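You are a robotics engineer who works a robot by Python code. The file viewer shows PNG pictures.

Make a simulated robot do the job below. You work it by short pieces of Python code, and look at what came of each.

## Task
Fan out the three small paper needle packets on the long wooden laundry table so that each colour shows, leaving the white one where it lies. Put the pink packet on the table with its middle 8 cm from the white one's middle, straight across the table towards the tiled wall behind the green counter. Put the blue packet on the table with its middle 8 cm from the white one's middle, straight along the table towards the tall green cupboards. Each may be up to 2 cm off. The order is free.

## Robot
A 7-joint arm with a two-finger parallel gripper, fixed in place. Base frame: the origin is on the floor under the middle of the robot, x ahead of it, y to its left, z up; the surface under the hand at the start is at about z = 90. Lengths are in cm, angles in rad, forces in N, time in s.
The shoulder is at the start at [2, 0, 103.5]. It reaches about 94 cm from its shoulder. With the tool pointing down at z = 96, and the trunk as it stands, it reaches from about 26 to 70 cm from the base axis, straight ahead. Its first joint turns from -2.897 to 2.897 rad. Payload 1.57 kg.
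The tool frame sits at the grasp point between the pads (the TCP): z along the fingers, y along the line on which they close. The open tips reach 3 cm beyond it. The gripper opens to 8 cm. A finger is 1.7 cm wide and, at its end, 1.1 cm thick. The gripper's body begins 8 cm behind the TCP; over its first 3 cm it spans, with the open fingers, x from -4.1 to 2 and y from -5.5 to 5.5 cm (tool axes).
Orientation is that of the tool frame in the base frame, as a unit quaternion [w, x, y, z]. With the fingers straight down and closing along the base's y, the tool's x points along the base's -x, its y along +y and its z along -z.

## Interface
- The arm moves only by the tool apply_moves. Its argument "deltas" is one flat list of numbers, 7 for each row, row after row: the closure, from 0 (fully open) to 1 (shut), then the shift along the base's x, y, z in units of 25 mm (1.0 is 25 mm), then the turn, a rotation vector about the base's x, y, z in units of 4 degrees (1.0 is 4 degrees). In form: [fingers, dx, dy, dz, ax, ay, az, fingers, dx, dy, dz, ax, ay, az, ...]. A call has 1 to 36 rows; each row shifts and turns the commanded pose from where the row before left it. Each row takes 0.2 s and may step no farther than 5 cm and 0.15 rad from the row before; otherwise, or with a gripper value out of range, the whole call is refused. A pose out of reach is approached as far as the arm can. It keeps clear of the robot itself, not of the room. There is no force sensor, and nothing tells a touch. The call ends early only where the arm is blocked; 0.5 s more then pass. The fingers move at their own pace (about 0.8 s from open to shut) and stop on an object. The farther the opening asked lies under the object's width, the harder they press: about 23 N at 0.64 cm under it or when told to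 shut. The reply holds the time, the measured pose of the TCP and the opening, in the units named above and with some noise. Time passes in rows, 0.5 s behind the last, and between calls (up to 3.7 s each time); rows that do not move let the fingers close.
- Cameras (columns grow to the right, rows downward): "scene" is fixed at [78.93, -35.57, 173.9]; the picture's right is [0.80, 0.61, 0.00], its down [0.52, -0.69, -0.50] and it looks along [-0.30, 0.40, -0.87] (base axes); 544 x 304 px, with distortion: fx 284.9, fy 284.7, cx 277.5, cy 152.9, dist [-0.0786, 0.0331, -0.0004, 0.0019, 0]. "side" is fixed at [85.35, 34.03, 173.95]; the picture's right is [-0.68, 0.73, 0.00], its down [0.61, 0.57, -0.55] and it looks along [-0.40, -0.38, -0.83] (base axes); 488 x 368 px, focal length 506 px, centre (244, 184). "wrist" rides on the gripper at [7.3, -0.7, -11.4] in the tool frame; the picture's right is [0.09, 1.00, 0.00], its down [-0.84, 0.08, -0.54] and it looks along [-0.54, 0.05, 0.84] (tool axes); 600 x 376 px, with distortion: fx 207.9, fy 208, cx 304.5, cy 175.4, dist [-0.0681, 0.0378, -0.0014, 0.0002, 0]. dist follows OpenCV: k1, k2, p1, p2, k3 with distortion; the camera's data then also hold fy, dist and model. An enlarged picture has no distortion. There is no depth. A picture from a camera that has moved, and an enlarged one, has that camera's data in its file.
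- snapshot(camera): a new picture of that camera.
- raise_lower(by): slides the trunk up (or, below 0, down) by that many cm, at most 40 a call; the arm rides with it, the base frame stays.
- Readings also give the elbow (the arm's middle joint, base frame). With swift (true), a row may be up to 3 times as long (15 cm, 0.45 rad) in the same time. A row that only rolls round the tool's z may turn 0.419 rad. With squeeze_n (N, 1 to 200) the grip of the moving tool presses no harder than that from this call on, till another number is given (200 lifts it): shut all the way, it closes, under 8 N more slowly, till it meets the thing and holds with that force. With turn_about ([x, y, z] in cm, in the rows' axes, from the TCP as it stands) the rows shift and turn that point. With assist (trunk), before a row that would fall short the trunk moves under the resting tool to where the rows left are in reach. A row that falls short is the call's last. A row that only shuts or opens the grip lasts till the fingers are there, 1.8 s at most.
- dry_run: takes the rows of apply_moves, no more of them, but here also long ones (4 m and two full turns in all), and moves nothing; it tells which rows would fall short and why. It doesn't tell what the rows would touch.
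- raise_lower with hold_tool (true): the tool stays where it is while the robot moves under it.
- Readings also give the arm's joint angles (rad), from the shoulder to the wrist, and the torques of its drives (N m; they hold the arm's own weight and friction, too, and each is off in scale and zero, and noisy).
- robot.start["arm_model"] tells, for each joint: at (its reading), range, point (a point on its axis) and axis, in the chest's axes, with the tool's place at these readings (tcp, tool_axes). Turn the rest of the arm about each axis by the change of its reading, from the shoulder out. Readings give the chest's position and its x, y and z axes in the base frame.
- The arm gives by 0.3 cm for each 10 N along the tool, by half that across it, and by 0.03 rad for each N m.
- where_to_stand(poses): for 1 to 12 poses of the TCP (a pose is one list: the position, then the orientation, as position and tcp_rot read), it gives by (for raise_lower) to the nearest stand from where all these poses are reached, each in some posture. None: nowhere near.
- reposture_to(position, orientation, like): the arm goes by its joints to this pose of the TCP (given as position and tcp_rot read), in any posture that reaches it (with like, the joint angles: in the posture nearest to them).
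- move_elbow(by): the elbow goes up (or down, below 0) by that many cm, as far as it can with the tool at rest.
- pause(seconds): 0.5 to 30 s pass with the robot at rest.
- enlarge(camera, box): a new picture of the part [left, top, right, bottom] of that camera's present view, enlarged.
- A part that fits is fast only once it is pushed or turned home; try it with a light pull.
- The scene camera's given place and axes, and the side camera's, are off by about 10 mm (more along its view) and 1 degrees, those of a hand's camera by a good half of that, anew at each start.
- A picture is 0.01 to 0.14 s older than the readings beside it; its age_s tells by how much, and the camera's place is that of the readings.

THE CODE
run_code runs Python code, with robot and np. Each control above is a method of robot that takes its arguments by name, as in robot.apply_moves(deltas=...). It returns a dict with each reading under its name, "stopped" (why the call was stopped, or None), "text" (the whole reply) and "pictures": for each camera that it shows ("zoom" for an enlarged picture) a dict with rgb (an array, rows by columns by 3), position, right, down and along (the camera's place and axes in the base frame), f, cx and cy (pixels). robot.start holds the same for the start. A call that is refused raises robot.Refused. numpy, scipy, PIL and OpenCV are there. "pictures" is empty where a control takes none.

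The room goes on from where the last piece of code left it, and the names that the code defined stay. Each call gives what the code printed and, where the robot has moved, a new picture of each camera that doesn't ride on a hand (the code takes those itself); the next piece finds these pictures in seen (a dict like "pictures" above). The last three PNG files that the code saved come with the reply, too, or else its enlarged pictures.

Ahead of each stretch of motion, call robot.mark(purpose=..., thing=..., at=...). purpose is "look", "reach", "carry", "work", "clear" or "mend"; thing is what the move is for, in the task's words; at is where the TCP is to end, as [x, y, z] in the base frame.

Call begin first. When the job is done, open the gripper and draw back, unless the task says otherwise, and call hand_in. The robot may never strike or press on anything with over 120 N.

Request:
begin()

```text
The code runs in /workdir/runs/start0.
time_s: 0.0
position: [36.75, -17.33, 113.26]
tcp_rot: [-0.001, 0.0, 1.0, 0.0]
finger_gap: 8.03
joint angles: [0.775, 0.007, 0.318, 1.772, -0.002, 1.363, -0.457]
joint torques: [-0.19, -8.28, 0.33, -7.26, -0.02, -0.1, -0.04]
elbow: [5.29, -1.82, 139.22]
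trunk travel left (down, up): [-5.0, 6.5]
chest position: [-0.01, 0.07, 103.54]
chest axes: [[1.0, 0.0, 0.0], [0.0, 1.0, 0.0], [0.0, 0.0, 1.0]]
at 0 s; pictures: scene, side
```

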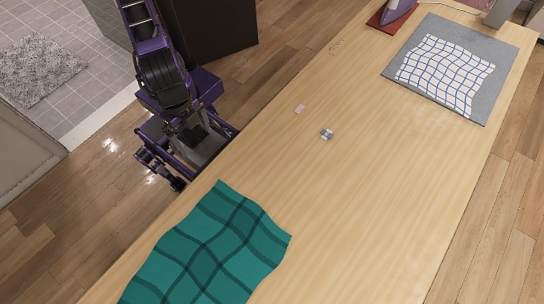

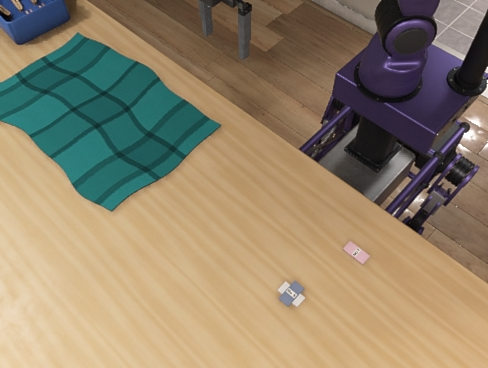

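```python
print(robot.start.keys())
print(robot.start['text'])
print(robot.start['arm_model'])
for k,v in robot.start['pictures'].items():
    print(k,{a:b for a,b in v.items() if a!='rgb'})
from PIL import Image
def save(p,name,scale=1):
    im=Image.fromarray(np.array(p['rgb']).astype(np.uint8))
    if scale!=1: im=im.resize((int(im.width*scale),int(im.height*scale)),Image.LANCZOS)
    im.save(name)
z1=robot.enlarge(camera='side',box=[260,220,390,320])['pictures']['zoom']
z2=robot.enlarge(camera='scene',box=[280,90,350,150])['pictures']['zoom']
w0=robot.snapshot(camera='wrist')['pictures']['wrist']
save(z1,'z1.png');save(z2,'z2.png');save(w0,'w0.png',2)
for v in (z1,z2,w0): print({a:b for a,b in v.items() if a!='rgb'}, v['rgb'].shape)
```

```text
dict_keys(['stopped', 'text', 'time_s', 'position', 'tcp_rot', 'finger_gap', 'joint angles', 'joint torques', 'elbow', 'trunk travel left (down, up)', 'chest position', 'chest axes', 'pictures', 'arm_model'])
time_s: 0.0
position: [36.75, -17.33, 113.26]
tcp_rot: [-0.001, 0.0, 1.0, 0.0]
finger_gap: 8.03
joint angles: [0.775, 0.007, 0.318, 1.772, -0.002, 1.363, -0.457]
joint torques: [-0.19, -8.28, 0.33, -7.26, -0.02, -0.1, -0.04]
elbow: [5.29, -1.82, 139.22]
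trunk travel left (down, up): [-5.0, 6.5]
chest position: [-0.01, 0.07, 103.54]
chest axes: [[1.0, 0.0, 0.0], [0.0, 1.0, 0.0], [0.0, 0.0, 1.0]]
{'at': [0.77562, 0.00646, 0.31713, 1.77168, -0.00244, 1.3631, -0.4571], 'range': [[-2.86234, 2.86234], [-1.46608, 2.05949], [-2.56563, 2.56563], [0.03491, 2.56563], [-2.86234, 2.86234], [-2.00713, 2.00713], [-3.00197, 3.00197]], 'point': [[2.0, 0.0, -15.0], [2.0, 0.0, 0.0], [2.05, -0.05, 10.8], [5.4, -1.76, 35.98], [15.89, -6.94, 37.2], [36.78, -17.24, 32.3], [36.78, -17.24, 25.3]], 'axis': [[0.0, 0.0, -1.0], [0.7002, 0.714, 0.0], [0.0047, -0.0046, 1.0], [0.4426, 0.8967, 0.002], [0.8778, -0.4328, -0.2056], [0.4422, 0.8969, -0.0003], [0.0004, -0.0005, -1.0]], 'slides': [False, False, False, False, False, False, False], 'tcp': [36.79, -17.25, 9.8], 'tool_axes': [[-1.0, 0.0009, -0.0004], [0.0009, 1.0, -0.0005], [0.0004, -0.0005, -1.0]]}
scene {'position': array([ 78.93, -35.57, 173.9 ]), 'right': array([0.7957, 0.6057, 0.    ]), 'down': array([ 0.5248, -0.6894, -0.4993]), 'along': array([-0.3024,  0.3973, -0.8664]), 'f': 284.9, 'cx': 277.5, 'cy': 152.9, 'fy': 284.7, 'dist': array([-0.0786,  0.0331, -0.0004,  0.0019,  0.    ]), 'model': 'radial', 'age_s': 0.046}
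wrist {'position': array([ 29.63, -17.93, 124.66]), 'right': array([-0.0918,  0.9957, -0.0012]), 'down': array([0.8368, 0.0779, 0.5419]), 'along': array([ 0.5397,  0.0488, -0.8405]), 'f': 207.9, 'cx': 304.5, 'cy': 175.4, 'fy': 208.0, 'dist': array([-0.0681,  0.0378, -0.0014,  0.0002,  0.    ]), 'model': 'radial', 'age_s': 0.02}
side {'position': array([ 85.35,  34.03, 173.95]), 'right': array([-0.684 ,  0.7295,  0.    ]), 'down': array([ 0.6078,  0.5698, -0.5531]), 'along': array([-0.4035, -0.3783, -0.8331]), 'f': 505.5, 'cx': 244.0, 'cy': 184.0, 'age_s': 0.017}
{'position': array([ 85.35,  34.03, 173.95]), 'right': array([-0.684 ,  0.7295,  0.    ]), 'down': array([ 0.6078,  0.5698, -0.5531]), 'along': array([-0.4035, -0.3783, -0.8331]), 'f': 1860.4, 'cx': -54.1, 'cy': -132.5, 'age_s': 0.017} (368, 488, 3)
{'position': array([ 78.93, -35.57, 173.9 ]), 'right': array([0.7957, 0.6057, 0.    ]), 'down': array([ 0.5248, -0.6894, -0.4993]), 'along': array([-0.3024,  0.3973, -0.8664]), 'f': 1445.2, 'cx': 80.5, 'cy': 321.7, 'age_s': 0.046} (307, 544, 3)
{'position': array([ 29.63, -17.93, 124.66]), 'right': array([-0.0918,  0.9957, -0.0012]), 'down': array([0.8368, 0.0779, 0.5419]), 'along': array([ 0.5397,  0.0488, -0.8405]), 'f': 207.9, 'cx': 304.5, 'cy': 175.4, 'fy': 208.0, 'dist': array([-0.0681,  0.0378, -0.0014,  0.0002,  0.    ]), 'model': 'radial', 'age_s': 0.02} (376, 600, 3)
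at 0 s; pictures: z1.png, z2.png, w0.png
```

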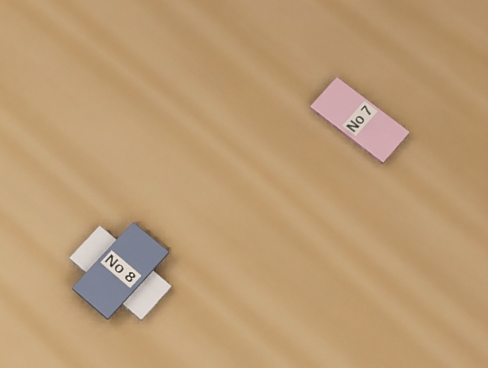

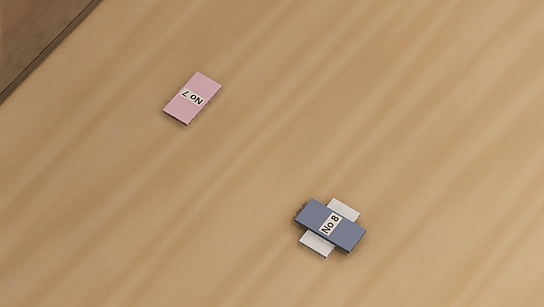

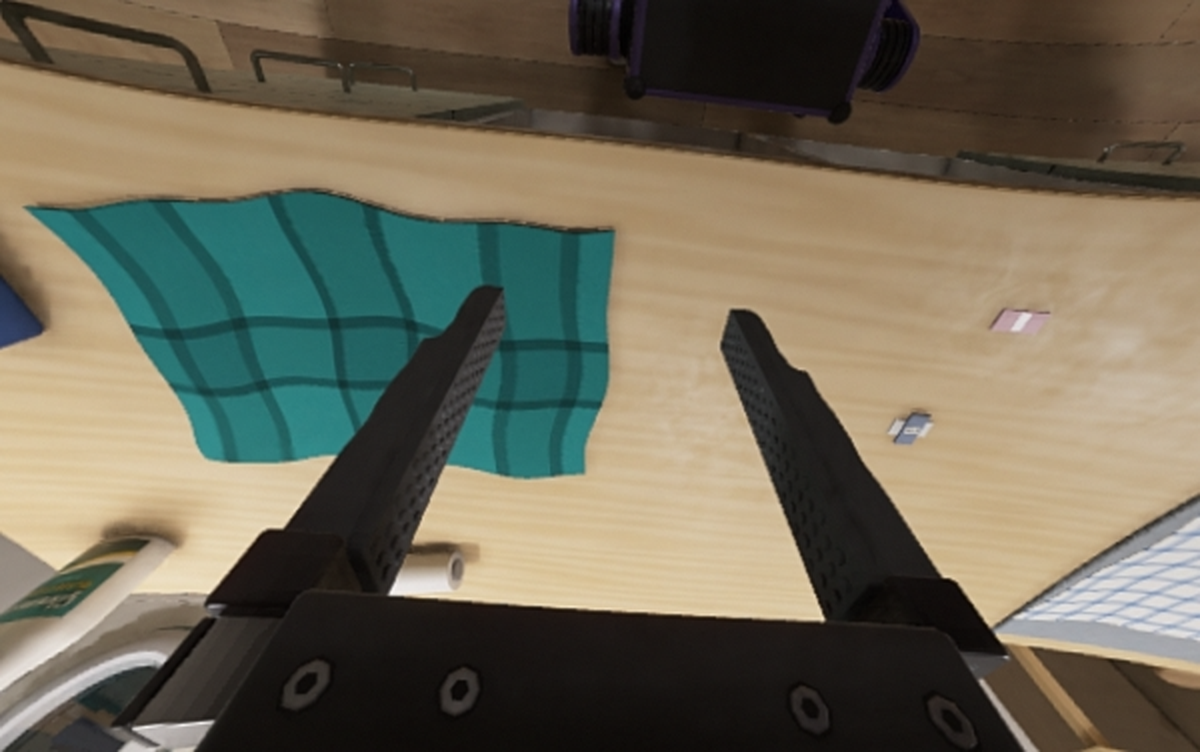

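```python
a=robot.enlarge(camera='scene',box=[0,0,272,200])['pictures']['zoom']
b=robot.enlarge(camera='scene',box=[380,0,544,110])['pictures']['zoom']
save(a,'a.png',2);save(b,'b.png',2);save(robot.start['pictures']['scene'],'c.png',2.5)
```

```text
at 0 s; pictures: a.png, b.png, c.png
```

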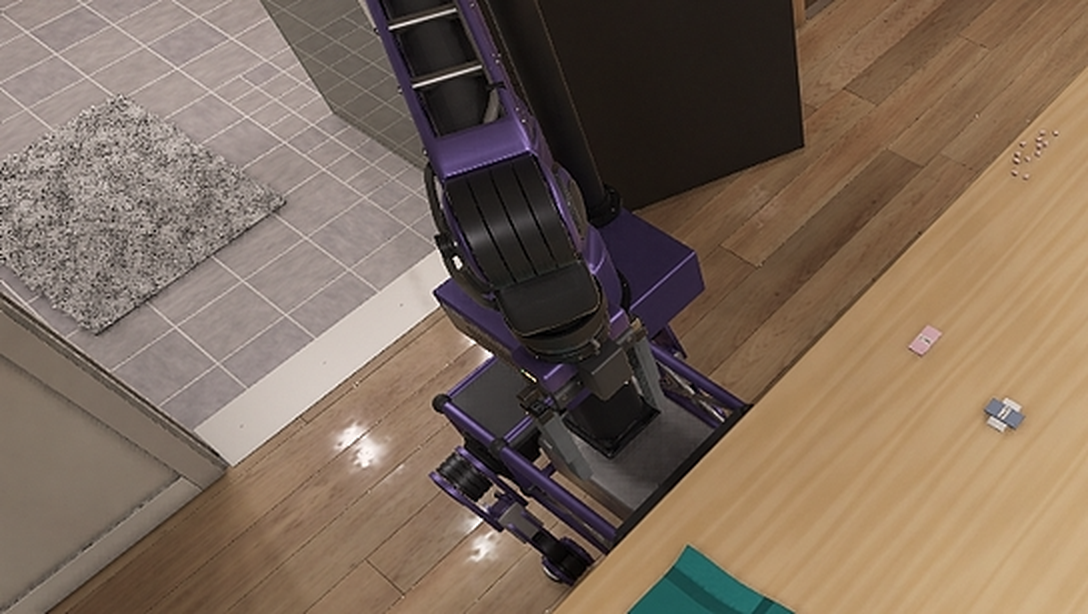

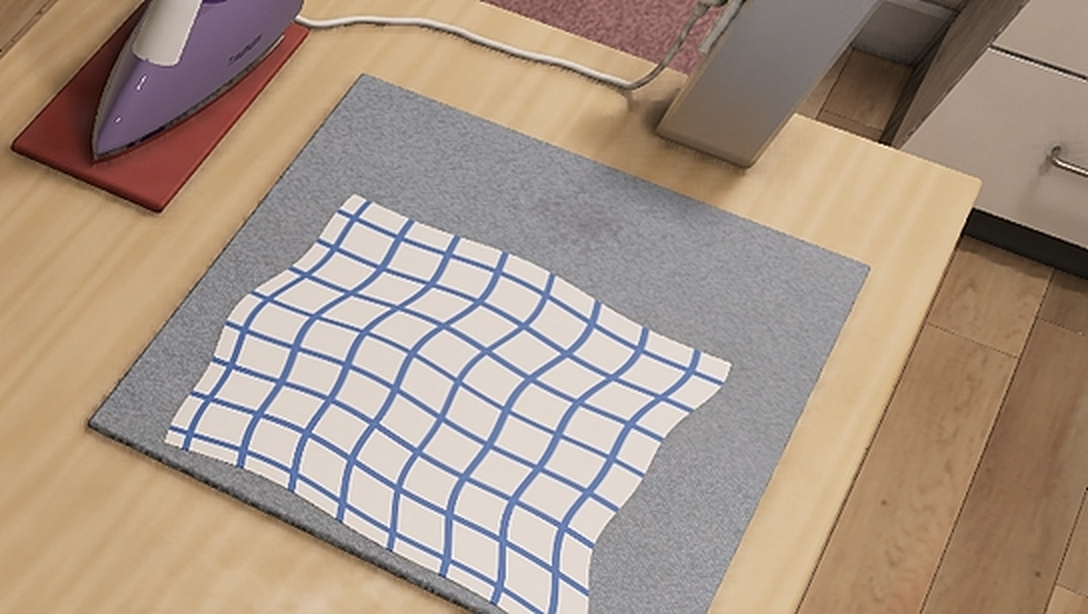

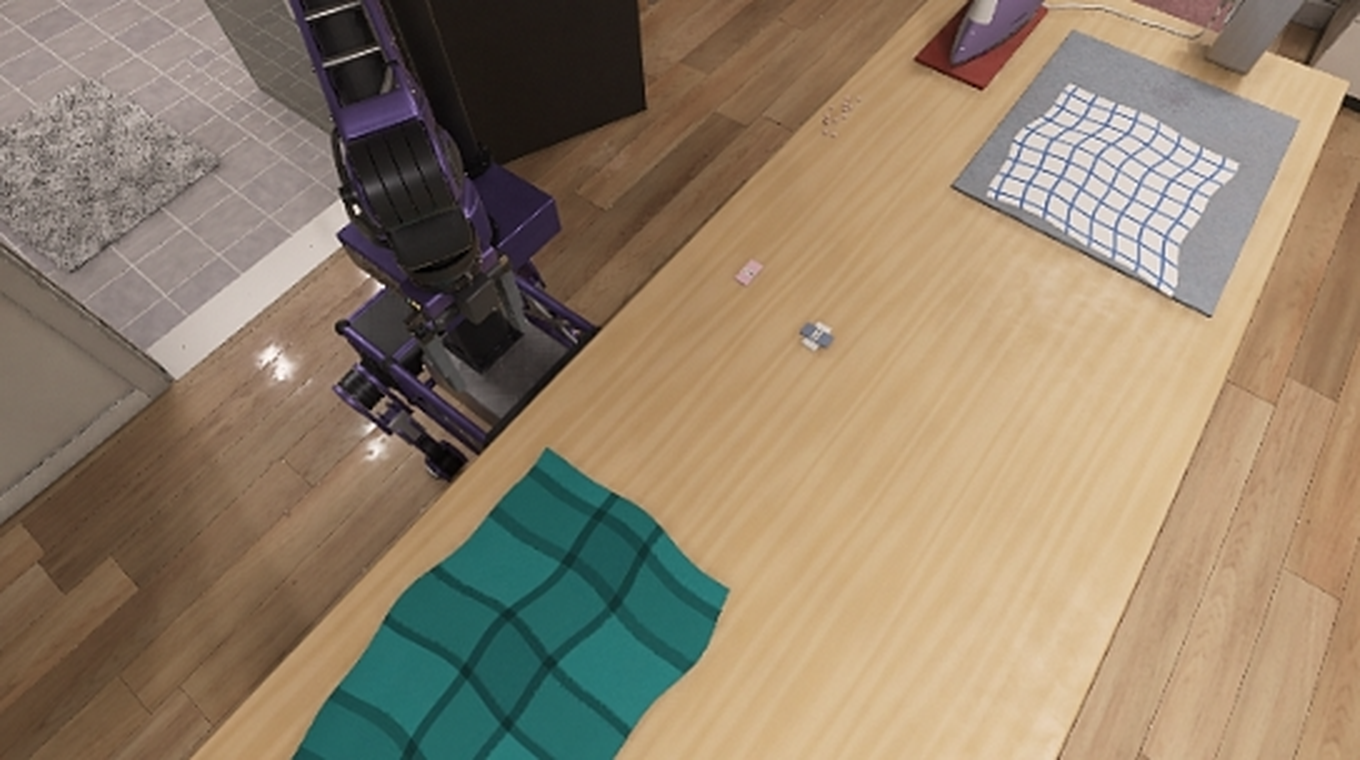

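```python
a=robot.enlarge(camera='wrist',box=[0,230,200,376])['pictures']['zoom']
b=robot.enlarge(camera='wrist',box=[430,230,600,376])['pictures']['zoom']
c=robot.enlarge(camera='wrist',box=[0,0,300,130])['pictures']['zoom']
save(a,'a.png',1.7);save(b,'b.png',1.7);save(c,'c.png',1.7)
import cv2
def ray(p,u,v):
    fx=p['f'];fy=p.get('fy',fx)
    if 'dist' in p and p['dist'] is not None:
        K=np.array([[fx,0,p['cx']],[0,fy,p['cy']],[0,0,1.]])
        x,y=cv2.undistortPointsIter(np.array([[[u,v]]],float),K,np.array(p['dist'],float),None,None,(3,100,1e-9))[0,0]
    else: x=(u-p['cx'])/fx;y=(v-p['cy'])/fy
    d=np.array(p['right'])*x+np.array(p['down'])*y+np.array(p['along'])
    return d/np.linalg.norm(d)
def hit(p,u,v,z=90):
    d=ray(p,u,v);o=np.array(p['position']);return o+d*(z-o[2])/d[2]
def proj(p,X):
    d=np.array(X,float)-np.array(p['position'])
    c=np.array([d@p['right'],d@p['down'],d@p['along']])
    fx=p['f'];fy=p.get('fy',fx)
    if 'dist' in p and p['dist'] is not None:
        K=np.array([[fx,0,p['cx']],[0,fy,p['cy']],[0,0,1.]])
        return cv2.projectPoints(c.reshape(1,1,3),np.zeros(3),np.zeros(3),K,np.array(p['dist'],float))[0].ravel()
    return np.array([p['cx']+fx*c[0]/c[2],p['cy']+fy*c[1]/c[2]])
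sc=robot.start['pictures']['scene'];sd=robot.start['pictures']['side']
for uv in [(76,303),(180,196),(240,131),(320,50),(370,0),(424,303),(490,153),(538,32)]: print('scene',uv,hit(sc,*uv))
for uv in [(90,0),(300,151),(487,281)]: print('side',uv,hit(sd,*uv))
print('pink',hit(z1,359.5,120),hit(z2,192,98),hit(w0,510,160.5))
print('blue',hit(z1,121,270),hit(z2,331,225),hit(w0,456,214))
```

```text
scene (76, 303) [ 34.61161071 -67.4619951   90.        ]
scene (180, 196) [ 34.63697399 -28.30600432  90.        ]
scene (240, 131) [33.54386835  1.97746597 90.        ]
scene (320, 50) [33.01469023 55.22351264 90.        ]
scene (370, 0) [ 32.53193755 103.20372363  90.        ]
scene (424, 303) [108.84050491 -10.32147504  90.        ]
scene (490, 153) [108.94982098  47.96102545  90.        ]
scene (538, 32) [107.95042695 130.84916342  90.        ]
side (90, 0) [ 30.02455195 -73.32977397  90.        ]
side (300, 151) [30.68689502 -1.22328115 90.        ]
side (487, 281) [30.31996918 41.33406565 90.        ]
pink [41.6197462  21.20098356 90.        ] [44.66855443 22.98584635 90.        ] [44.8075058  23.65419269 90.        ]
blue [55.71091203 17.6091873  90.        ] [58.82658618 19.66719612 90.        ] [59.29868585 20.11992622 90.        ]
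at 0 s; pictures: a.png, b.png, c.png
```

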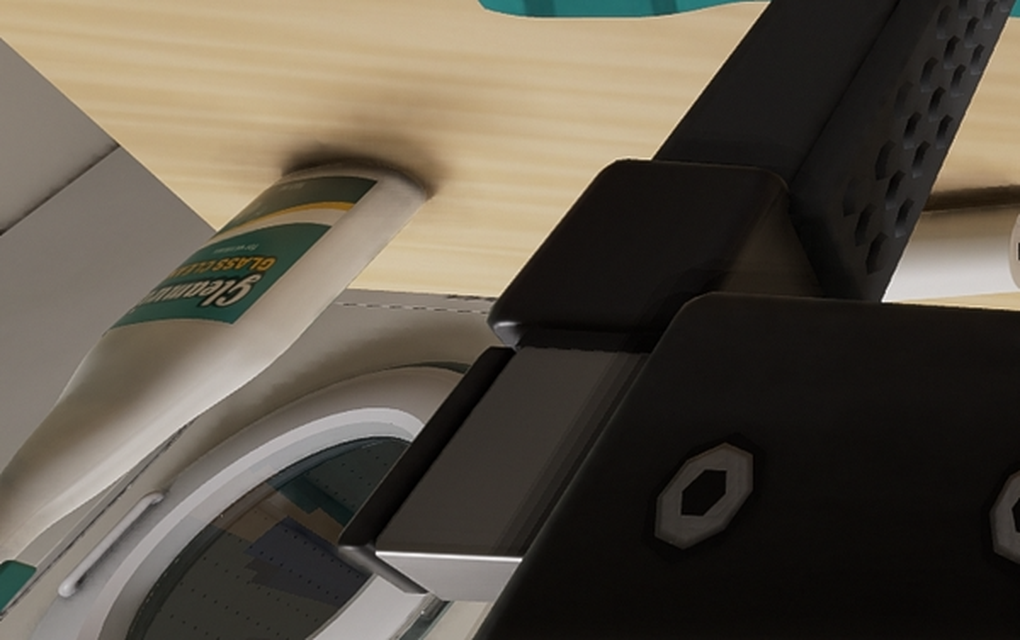

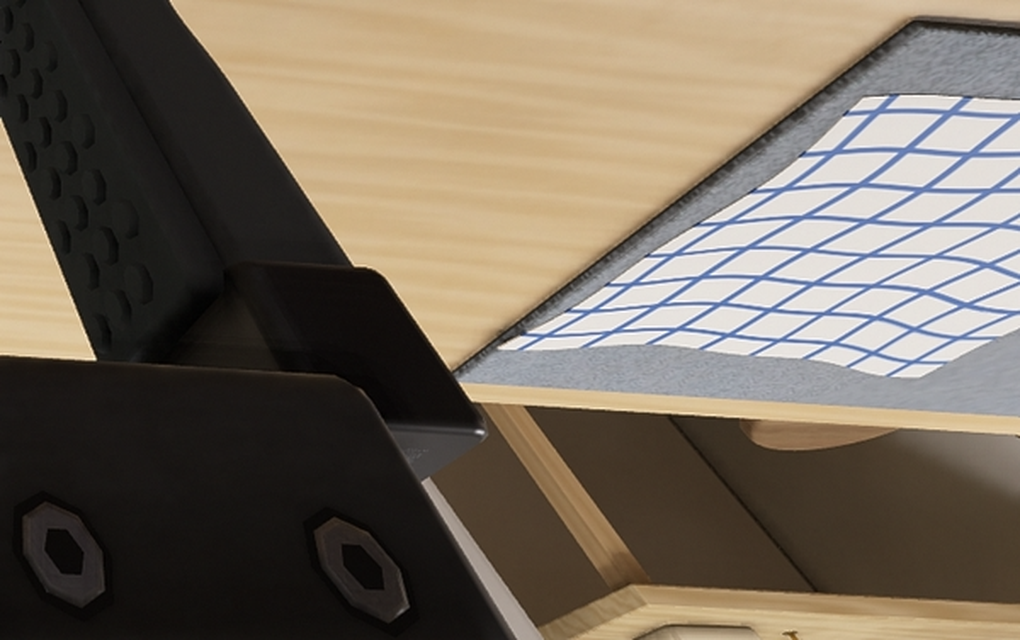

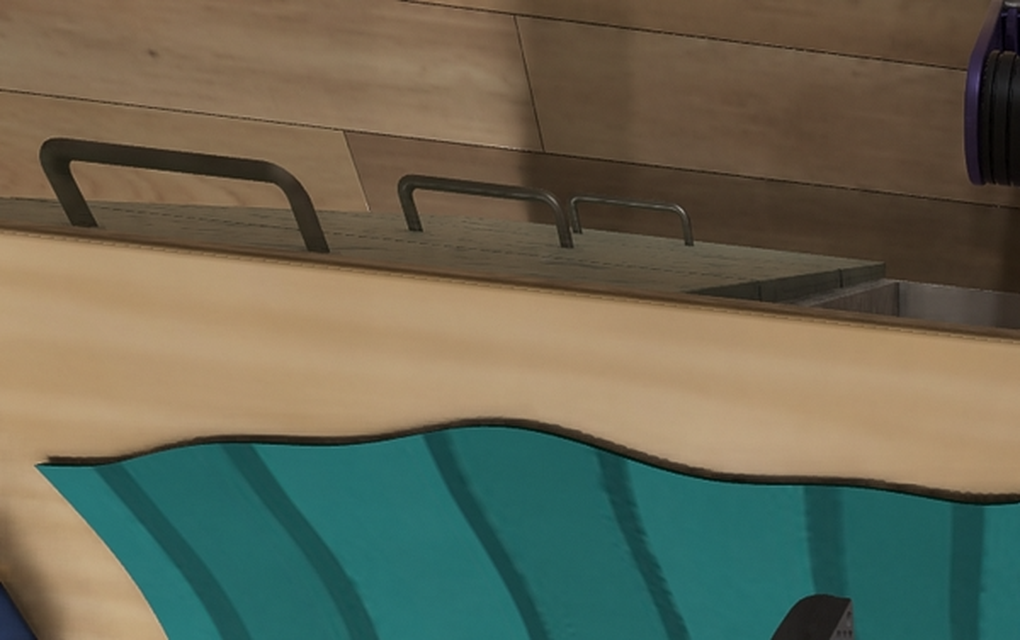

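```python
a=robot.enlarge(camera='scene',box=[474,0,544,60])['pictures']['zoom']
b=robot.enlarge(camera='wrist',box=[0,250,100,376])['pictures']['zoom']
c=robot.enlarge(camera='wrist',box=[490,300,600,376])['pictures']['zoom']
save(a,'a.png',1.7);save(b,'b.png',1.7);save(c,'c.png',1.7)
for uv in [(0,270),(0,300),(0,375),(60,350),(599,375),(599,330),(520,340),(300,375)]: print(uv,ray(w0,*uv))
for uv in [(543,0),(543,40),(500,0)]: print(uv,ray(sc,*uv),hit(sc,*uv,0))
```

```text
(0, 270) [ 0.58108959 -0.74214062 -0.33400926]
(0, 300) [ 0.63341582 -0.71783767 -0.28895238]
(0, 375) [ 0.73984242 -0.64641741 -0.18648788]
(60, 350) [ 0.76989891 -0.59769649 -0.22363937]
(599, 375) [ 0.62083418  0.76104324 -0.18809069]
(599, 330) [ 0.55394976  0.79438608 -0.24917949]
(520, 340) [ 0.67377286  0.6962568  -0.24750072]
(300, 375) [ 0.97404842  0.0735647  -0.2140512 ]
(543, 0) [ 0.11710871  0.91309345 -0.39057126] [131.07209741 370.9805251    0.        ]
(543, 40) [ 0.1741061   0.8739141  -0.45382949] [145.64459519 299.29951759   0.        ]
(500, 0) [ 0.03601027  0.90791341 -0.41760806] [ 93.92536449 342.5025428    0.        ]
at 0 s; pictures: a.png, b.png, c.png
```

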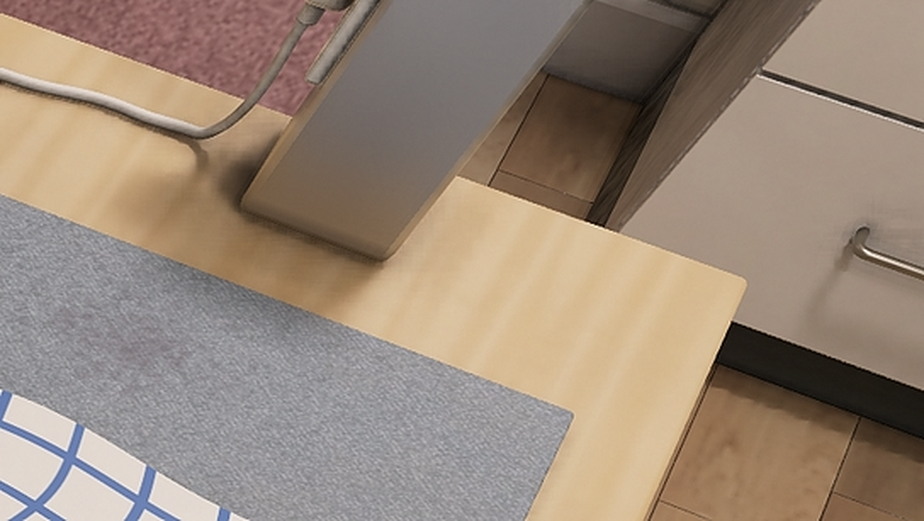

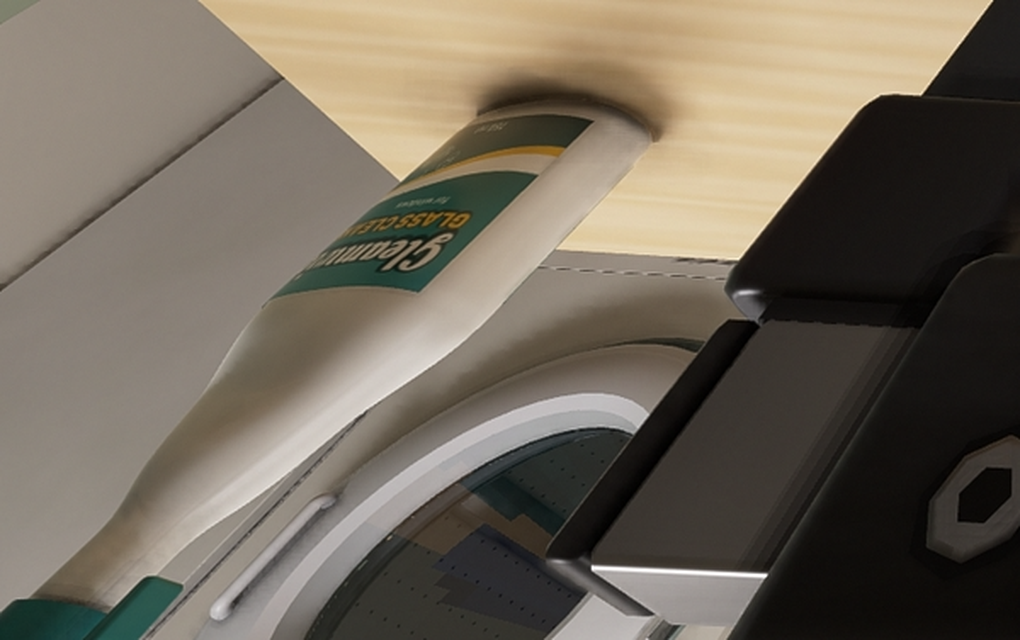

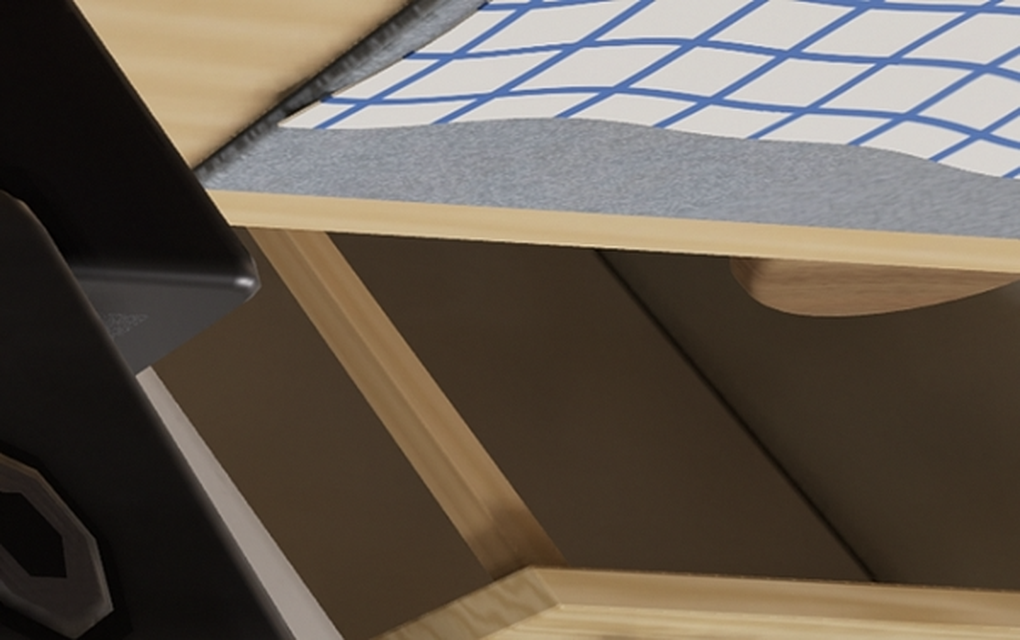

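```python
P={}
def zoom(cam,box):
    return robot.enlarge(camera=cam,box=[int(round(b)) for b in box])['pictures']['zoom']
def zoom_at(cam,base,X,half=None):
    u,v=proj(base,X); H,W=base['rgb'].shape[:2]
    hw=half or W/12; hh=hw*H/W
    u=min(max(u,hw),W-hw);v=min(max(v,hh),H-hh)
    return zoom(cam,[u-hw,v-hh,u+hw,v+hh])
P['s_blue']=zoom('side',[272,279,312,309]);P['s_pink']=zoom('side',[337,238,377,268])
P['c_blue']=zoom('scene',[303,121,351,148]);P['c_pink']=zoom('scene',[276,95,324,122])
P['w0_pk']=zoom('wrist',[425,145,545,230])
P['w0_tips']=zoom('wrist',[220,120,400,230])
def mosaic(ps,name,scale=1.5,cols=2):
    ims=[Image.fromarray(np.array(p['rgb']).astype(np.uint8)) for p in ps]
    ims=[i.resize((int(i.width*scale),int(i.height*scale)),Image.LANCZOS) for i in ims]
    W=max(i.width for i in ims);H=max(i.height for i in ims)
    M=Image.new('RGB',(W*cols,H*((len(ims)+cols-1)//cols)))
    for k,i in enumerate(ims): M.paste(i,((k%cols)*W,(k//cols)*H))
    M.save(name)
mosaic([P['s_blue'],P['s_pink'],P['c_blue'],P['c_pink']],'a.png',1.3)
save(P['w0_pk'],'b.png',2);save(P['w0_tips'],'c.png',2)
for k,v in P.items(): print(k,v['f'],v['cx'],v['cy'],v['rgb'].shape,v['position'],v['along'])
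```

```text
s_blue 6167.5 -341.6 -1158.0 (368, 488, 3) [ 85.35  34.03 173.95] [-0.4035 -0.3783 -0.8331]
s_pink 6167.5 -1134.6 -657.8 (368, 488, 3) [ 85.35  34.03 173.95] [-0.4035 -0.3783 -0.8331]
c_blue 3207.0 -287.2 362.0 (307, 544, 3) [ 78.93 -35.57 173.9 ] [-0.3024  0.3973 -0.8664]
c_pink 3212.6 17.5 656.4 (307, 544, 3) [ 78.93 -35.57 173.9 ] [-0.3024  0.3973 -0.8664]
w0_pk 893.0 -491.3 133.5 (377, 600, 3) [ 29.63 -17.93 124.66] [ 0.5397  0.0488 -0.8405]
w0_tips 681.9 281.3 189.1 (377, 600, 3) [ 29.63 -17.93 124.66] [ 0.5397  0.0488 -0.8405]
at 0 s; pictures: a.png, b.png, c.png
```

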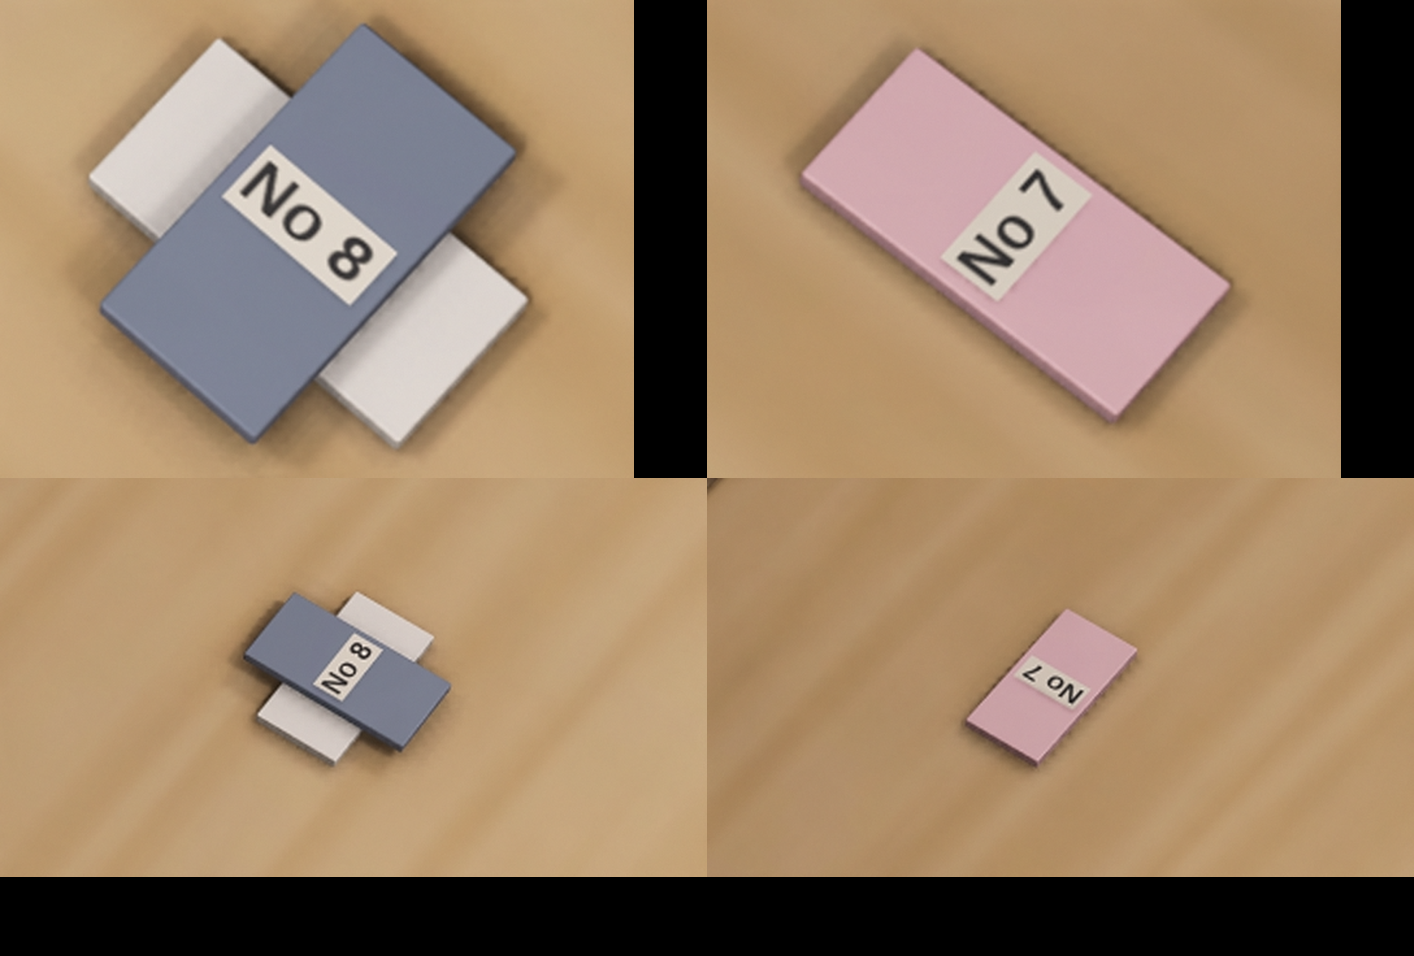

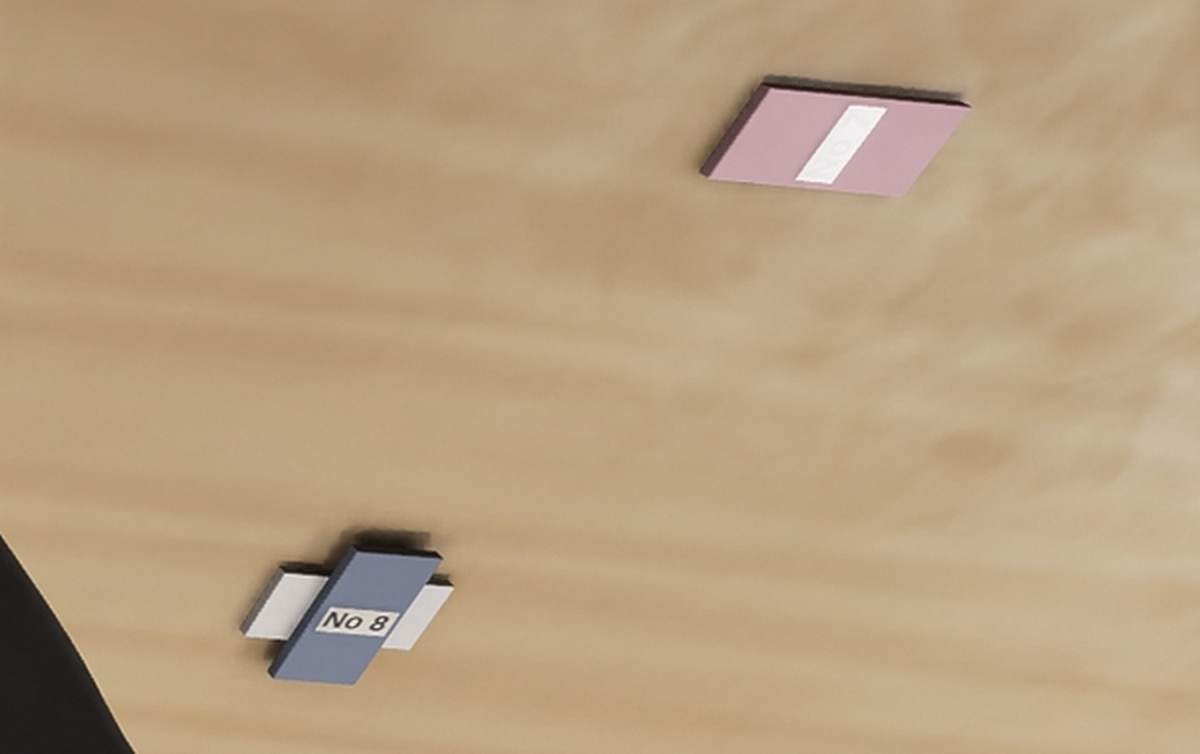

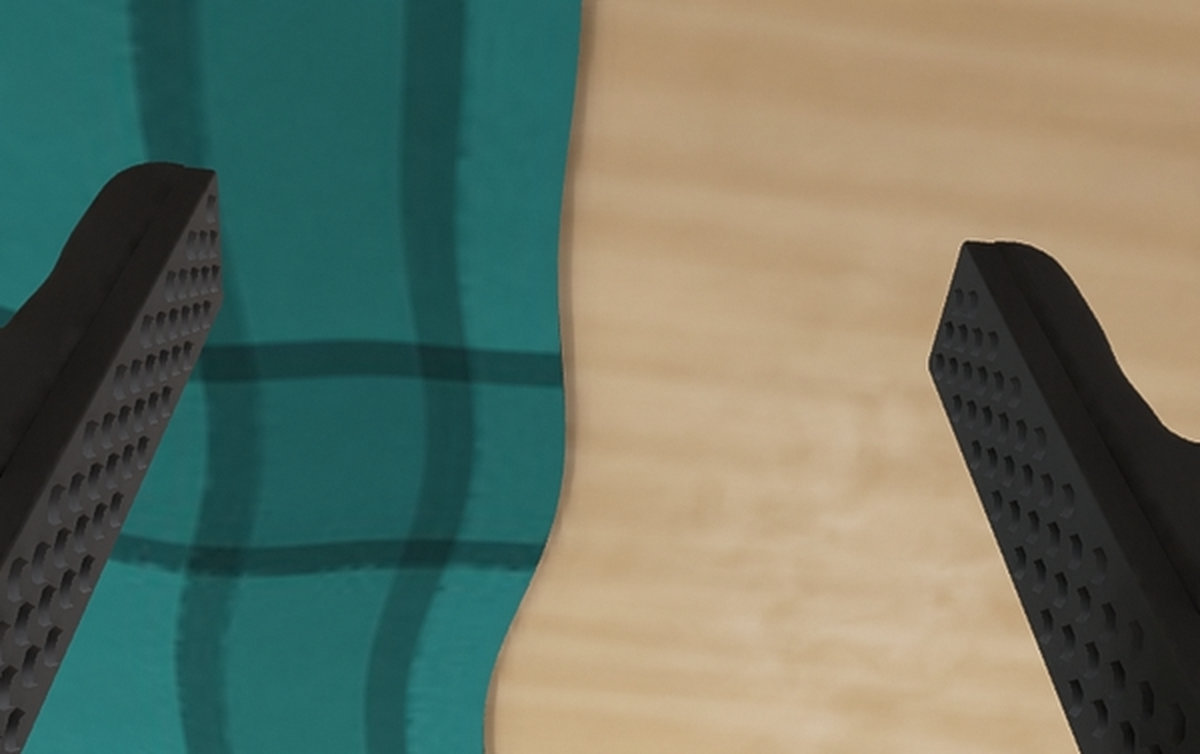

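```python
np.set_printoptions(precision=3,suppress=True,linewidth=160)
def quad(p,pts,s,off,z):
    W=np.array([hit(p,(u-off[0])/s-0.5+0.5/s,(v-off[1])/s-0.5+0.5/s,z) for u,v in pts])
    e=[W[(i+1)%4]-W[i] for i in range(4)]
    print(' centre',W.mean(0),'len',np.array([np.linalg.norm(x) for x in e]),'ang',np.array([np.degrees(np.arctan2(x[1],x[0]))%180 for x in e]))
    return W
print('side');quad(P['s_blue'],[(363,24),(517,151),(252,437),(100,305)],1.3,(0,0),90.6);quad(P['s_blue'],[(219,38),(528,298),(398,443),(89,177)],1.3,(0,0),90.3);quad(P['s_pink'],[(917,48),(1230,284),(1115,417),(801,175)],1.3,(707,0),90.3)
print('scene');quad(P['c_blue'],[(294,592),(451,685),(402,746),(244,653)],1.3,(0,478),90.6);quad(P['c_blue'],[(357,592),(434,636),(334,761),(257,716)],1.3,(0,478),90.3);quad(P['c_pink'],[(1067,609),(1137,649),(1037,762),(966,720)],1.3,(707,478),90.3)
print('wrist');quad(P['w0_pk'],[(357,551),(442,557),(354,685),(274,679)],2,(0,0),90.6);quad(P['w0_pk'],[(284,572),(454,586),(411,650),(246,637)],2,(0,0),90.3);quad(P['w0_pk'],[(769,86),(971,105),(901,196),(708,177)],2,(0,0),90.3)
from scipy.spatial.transform import Rotation as Rot
def q2R(q): return Rot.from_quat([q[1],q[2],q[3],q[0]])
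def R2q(R): q=R.as_quat(); return [q[3],q[0],q[1],q[2]]
R0=q2R([0,0,1,0])
def yawR(deg,tilt=0): return Rot.from_euler('z',deg,degrees=True)*Rot.from_euler('y',-tilt,degrees=True)*R0
for y in (-90,90,0):
  for pos in ([44.5,23.3,93],[67,20,93],[51,20,93],[59,12,93],[59,28,93],[67,20,96]):
    print(y,pos,robot.where_to_stand(poses=[pos+R2q(yawR(y))])['text'])
```

```text
side
 centre [55.919 17.699 90.6  ] len [2.188 4.463 2.164 4.446] ang [ 90.423 179.801  89.974   0.104]
 centre [55.912 17.7   90.3  ] len [4.418 2.225 4.417 2.215] ang [90.116  0.37  89.98   0.402]
 centre [41.739 21.219 90.3  ] len [4.42  2.253 4.43  2.24 ] ang [90.127  0.351 89.956  0.106]
scene
 centre [58.911 19.272 90.6  ] len [4.455 2.187 4.435 2.231] ang [179.936  89.707   0.503  90.223]
 centre [58.92  19.274 90.3  ] len [2.175 4.5   2.152 4.504] ang [ 0.832 90.049  0.94  90.345]
 centre [44.78 22.79 90.3 ] len [2.171 4.498 2.191 4.488] ang [  0.232  90.658 179.983  90.406]
wrist
 centre [59.119 19.628 90.6  ] len [2.239 4.555 2.228 4.532] ang [90.172  0.402 89.576  0.54 ]
 centre [59.123 19.637 90.3  ] len [4.596 2.287 4.571 2.296] ang [89.294  1.615 89.391  2.232]
 centre [44.753 23.366 90.3  ] len [4.621 2.288 4.57  2.255] ang [89.613  0.034 89.18   1.332]
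-90 [44.5, 23.3, 93] by: 0.0
-90 [67, 20, 93] by: None
-90 [51, 20, 93] by: 0.0
-90 [59, 12, 93] by: 0.0
-90 [59, 28, 93] by: 0.0
-90 [67, 20, 96] by: None
90 [44.5, 23.3, 93] by: 0.0
90 [67, 20, 93] by: None
90 [51, 20, 93] by: 0.0
90 [59, 12, 93] by: 0.0
90 [59, 28, 93] by: 0.0
90 [67, 20, 96] by: None
0 [44.5, 23.3, 93] by: 0.0
0 [67, 20, 93] by: None
0 [51, 20, 93] by: 0.0
0 [59, 12, 93] by: 0.0
0 [59, 28, 93] by: 0.0
0 [67, 20, 96] by: None
at 0 s; pictures: scene, side
```

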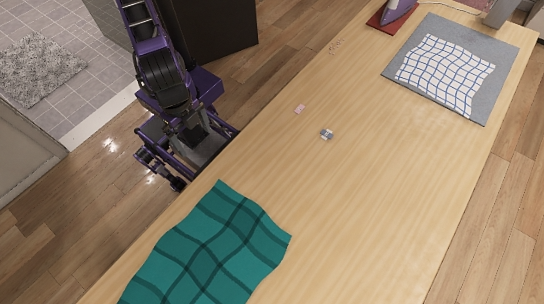

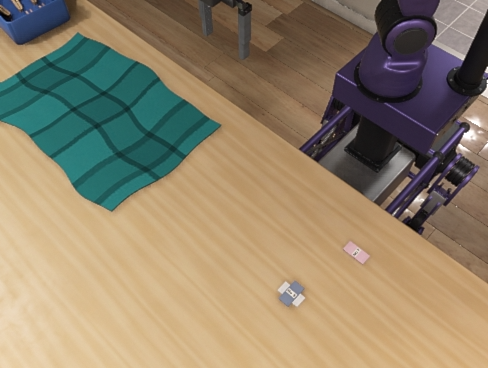

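```python
from scipy.interpolate import CubicSpline, PchipInterpolator
cmd={'p':np.array([36.78,-17.30,113.28]),'R':R0,'g':0.0}
def plan(wps,n,g=None,gspan=(0,1)):
    """smooth rows through waypoints [(pos,R),...] with ease in and out"""
    ps=[cmd['p']]+[np.array(w[0],float) for w in wps];Rs=[cmd['R']]+[w[1] for w in wps]
    rv=[(R*Rs[0].inv()).as_rotvec() for R in Rs]
    d=[0]
    for i in range(1,len(ps)): d.append(d[-1]+max(np.linalg.norm(ps[i]-ps[i-1]),15*(Rs[i]*Rs[i-1].inv()).magnitude(),1e-3))
    d=np.array(d)/d[-1]
    fp=PchipInterpolator(d,np.array(ps));fr=PchipInterpolator(d,np.array(rv))
    rows=[];pp=ps[0];Rp=Rs[0];g0=cmd['g'];g1=g0 if g is None else g
    for k in range(1,n+1):
        t=k/n;s=0.5-0.5*np.cos(np.pi*t);s=0.8*s+0.2*t
        p=fp(s);R=Rot.from_rotvec(fr(s))*Rs[0]
        a=np.clip((t-gspan[0])/(gspan[1]-gspan[0]),0,1)
        rows.append([g0+(g1-g0)*a,*((p-pp)/2.5),*(np.degrees((R*Rp.inv()).as_rotvec())/4)])
        pp=p;Rp=R
    return np.array(rows),(pp,Rp,g1)
log=[]
def show(r):
    Rm=q2R(r['tcp_rot'])
    print('stopped',r['stopped'],'t',r['time_s'],'pos',r['position'],'err',np.array(r['position'])-cmd['p'],'roterr',np.degrees((Rm*cmd['R'].inv()).as_rotvec()),'gap',r['finger_gap'])
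    print(' q',r['joint angles'],'tau',r['joint torques'],'chest',r['chest position'],'elbow',r['elbow'])
def run(rows,end,**kw):
    r=robot.apply_moves(deltas=[float(x) for x in np.array(rows).ravel()],**kw)
    cmd['p'],cmd['R'],cmd['g']=end;log.append(r);show(r);return r
def dry(rows):
    rows=np.array(rows)
    print('max step',np.linalg.norm(rows[:,1:4],axis=1).max()*2.5,np.radians(np.linalg.norm(rows[:,4:],axis=1).max()*4))
    print(robot.dry_run(deltas=[float(x) for x in rows.ravel()])['text'])
for tilt in (0,2,4,6):
    print(tilt,[robot.where_to_stand(poses=[[x,19.5,93]+R2q(yawR(0,tilt))])['text'] for x in (66,66.5,67,67.5,68,69)])
rows,end=plan([([45,2,114],yawR(-25,35))],9)
dry(rows)
robot.mark(purpose='look',thing='tiled wall behind the green counter and the tall green cupboards',at=[45,2,114])
r1=run(rows,end)
w1=robot.snapshot(camera='wrist')['pictures']['wrist']
Image.fromarray(np.array(w1['rgb'])[::-1,::-1].astype(np.uint8)).resize((1500,940),Image.LANCZOS).save('a.png')
```

```text
0 ['by: None', 'by: None', 'by: None', 'by: None', 'by: None', 'by: None']
2 ['by: 0.0', 'by: 0.0', 'by: None', 'by: None', 'by: None', 'by: None']
4 ['by: 0.0', 'by: 0.0', 'by: 0.0', 'by: None', 'by: None', 'by: None']
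6 ['by: 0.0', 'by: 0.0', 'by: 0.0', 'by: 0.0', 'by: 0.0', 'by: None']
max step 3.3823319767118143 0.12032438637025869
every row is in reach
stopped None t 3.9 pos [45.02, 2.16, 113.87] err [ 0.02  0.16 -0.13] roterr [-0.113 -0.138 -0.084] gap 8.03
 q [1.491, -0.826, 1.065, 2.04, 0.806, 0.976, -0.188] tau [-0.02, 7.89, -5.07, -6.27, 0.14, -0.75, 0.01] chest [-0.01, 0.06, 103.55] elbow [3.33, 25.24, 129.27]
at 4 s; pictures: scene, side, a.png
```

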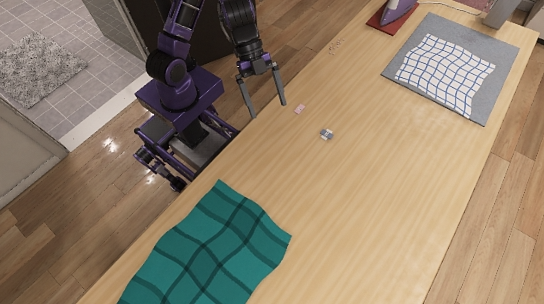

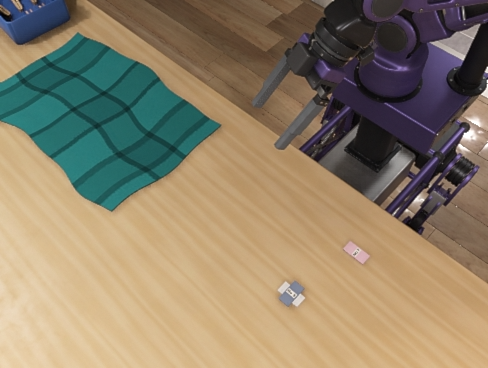

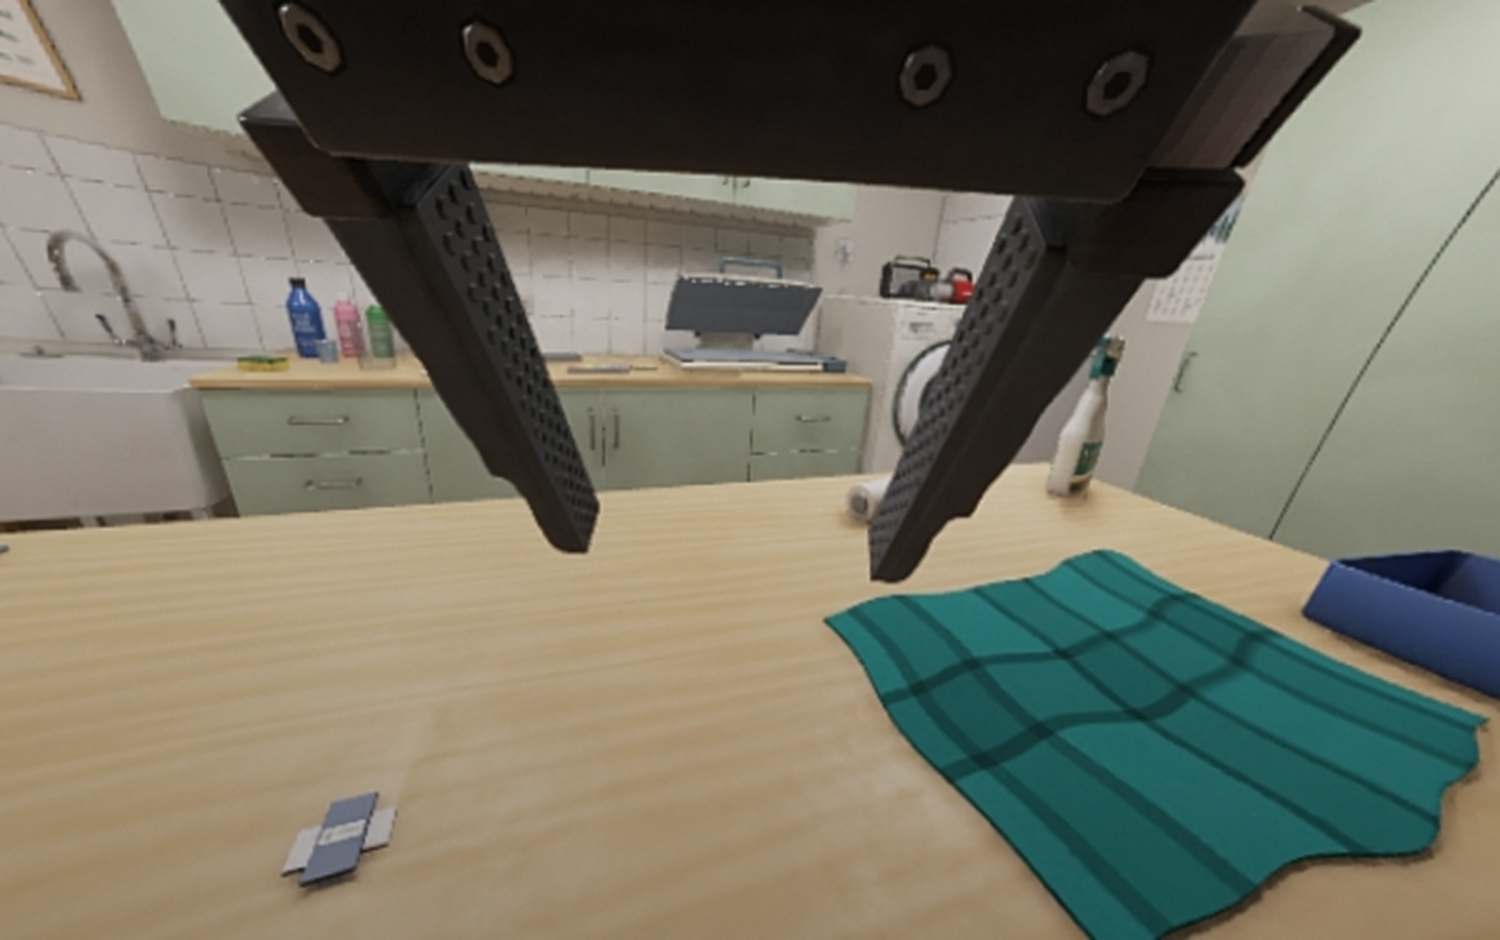

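```python
P['w1_blue']=zoom_at('wrist',w1,[58.8,19.4,90.5],50)
P['w1_tips']=zoom('wrist',[220,120,400,230])
def tool2base(r,x): return np.array(r['position'])+q2R(r['tcp_rot']).apply(x)
P['s1_tips']=zoom('side',[235,80,325,160]);P['c1_tips']=zoom('scene',[232,85,300,127])
save(P['w1_blue'],'a.png',2);save(P['s1_tips'],'b.png',2.5);save(P['c1_tips'],'c.png',2.5)
for k in ['s1_tips','c1_tips']:
    print(k,[proj(P[k],tool2base(r1,[sx*0.85,sy*4.0,3]))*2.5 for sy in (-1,1) for sx in (-1,1)])
print([proj(P['w0_tips'],tool2base(robot.start,[sx*0.85,sy*4.0,3]))*2 for sy in (-1,1) for sx in (-1,1)])
for k in ['w1_blue','w1_tips']: print({a:b for a,b in P[k].items() if a!='rgb'})
print({a:b for a,b in w1.items() if a!='rgb'})
for r,w in ((robot.start,w0),(r1,w1)):
    Ri=q2R(r['tcp_rot']).inv()
    print(Ri.apply(w['position']-np.array(r['position'])),Ri.apply(w['right']),Ri.apply(w['along']))
```

```text
s1_tips [array([238.963, 433.006]), array([329.129, 451.03 ]), array([463.803, 857.363]), array([555.528, 870.381])]
c1_tips [array([452.023, 608.11 ]), array([417.776, 581.874]), array([926.147, 412.755]), array([884.053, 390.687])]
[array([218.292, 260.2  ]), array([211.499, 126.607]), array([879.73 , 314.086]), array([911.862, 186.972])]
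{'position': array([ 33.6 ,   6.99, 119.09]), 'right': array([ 0.355,  0.933, -0.054]), 'down': array([ 0.37 , -0.087,  0.925]), 'along': array([ 0.859, -0.349, -0.376]), 'f': 1216.0, 'cx': -654.8, 'cy': 974.8, 'age_s': 0.026}
{'position': array([ 33.6 ,   6.99, 119.09]), 'right': array([ 0.355,  0.933, -0.054]), 'down': array([ 0.37 , -0.087,  0.925]), 'along': array([ 0.859, -0.349, -0.376]), 'f': 681.9, 'cx': 281.3, 'cy': 189.1, 'age_s': 0.026}
{'position': array([ 33.6 ,   6.99, 119.09]), 'right': array([ 0.355,  0.933, -0.054]), 'down': array([ 0.37 , -0.087,  0.925]), 'along': array([ 0.859, -0.349, -0.376]), 'f': 207.9, 'cx': 304.5, 'cy': 175.4, 'fy': 208.0, 'dist': array([-0.068,  0.038, -0.001,  0.   ,  0.   ]), 'model': 'radial', 'age_s': 0.026}
[  7.143  -0.6   -11.386] [0.092 0.996 0.001] [-0.541  0.049  0.839]
[  7.122  -0.471 -11.404] [0.091 0.996 0.001] [-0.54   0.048  0.84 ]
at 4 s; pictures: a.png, b.png, c.png
```

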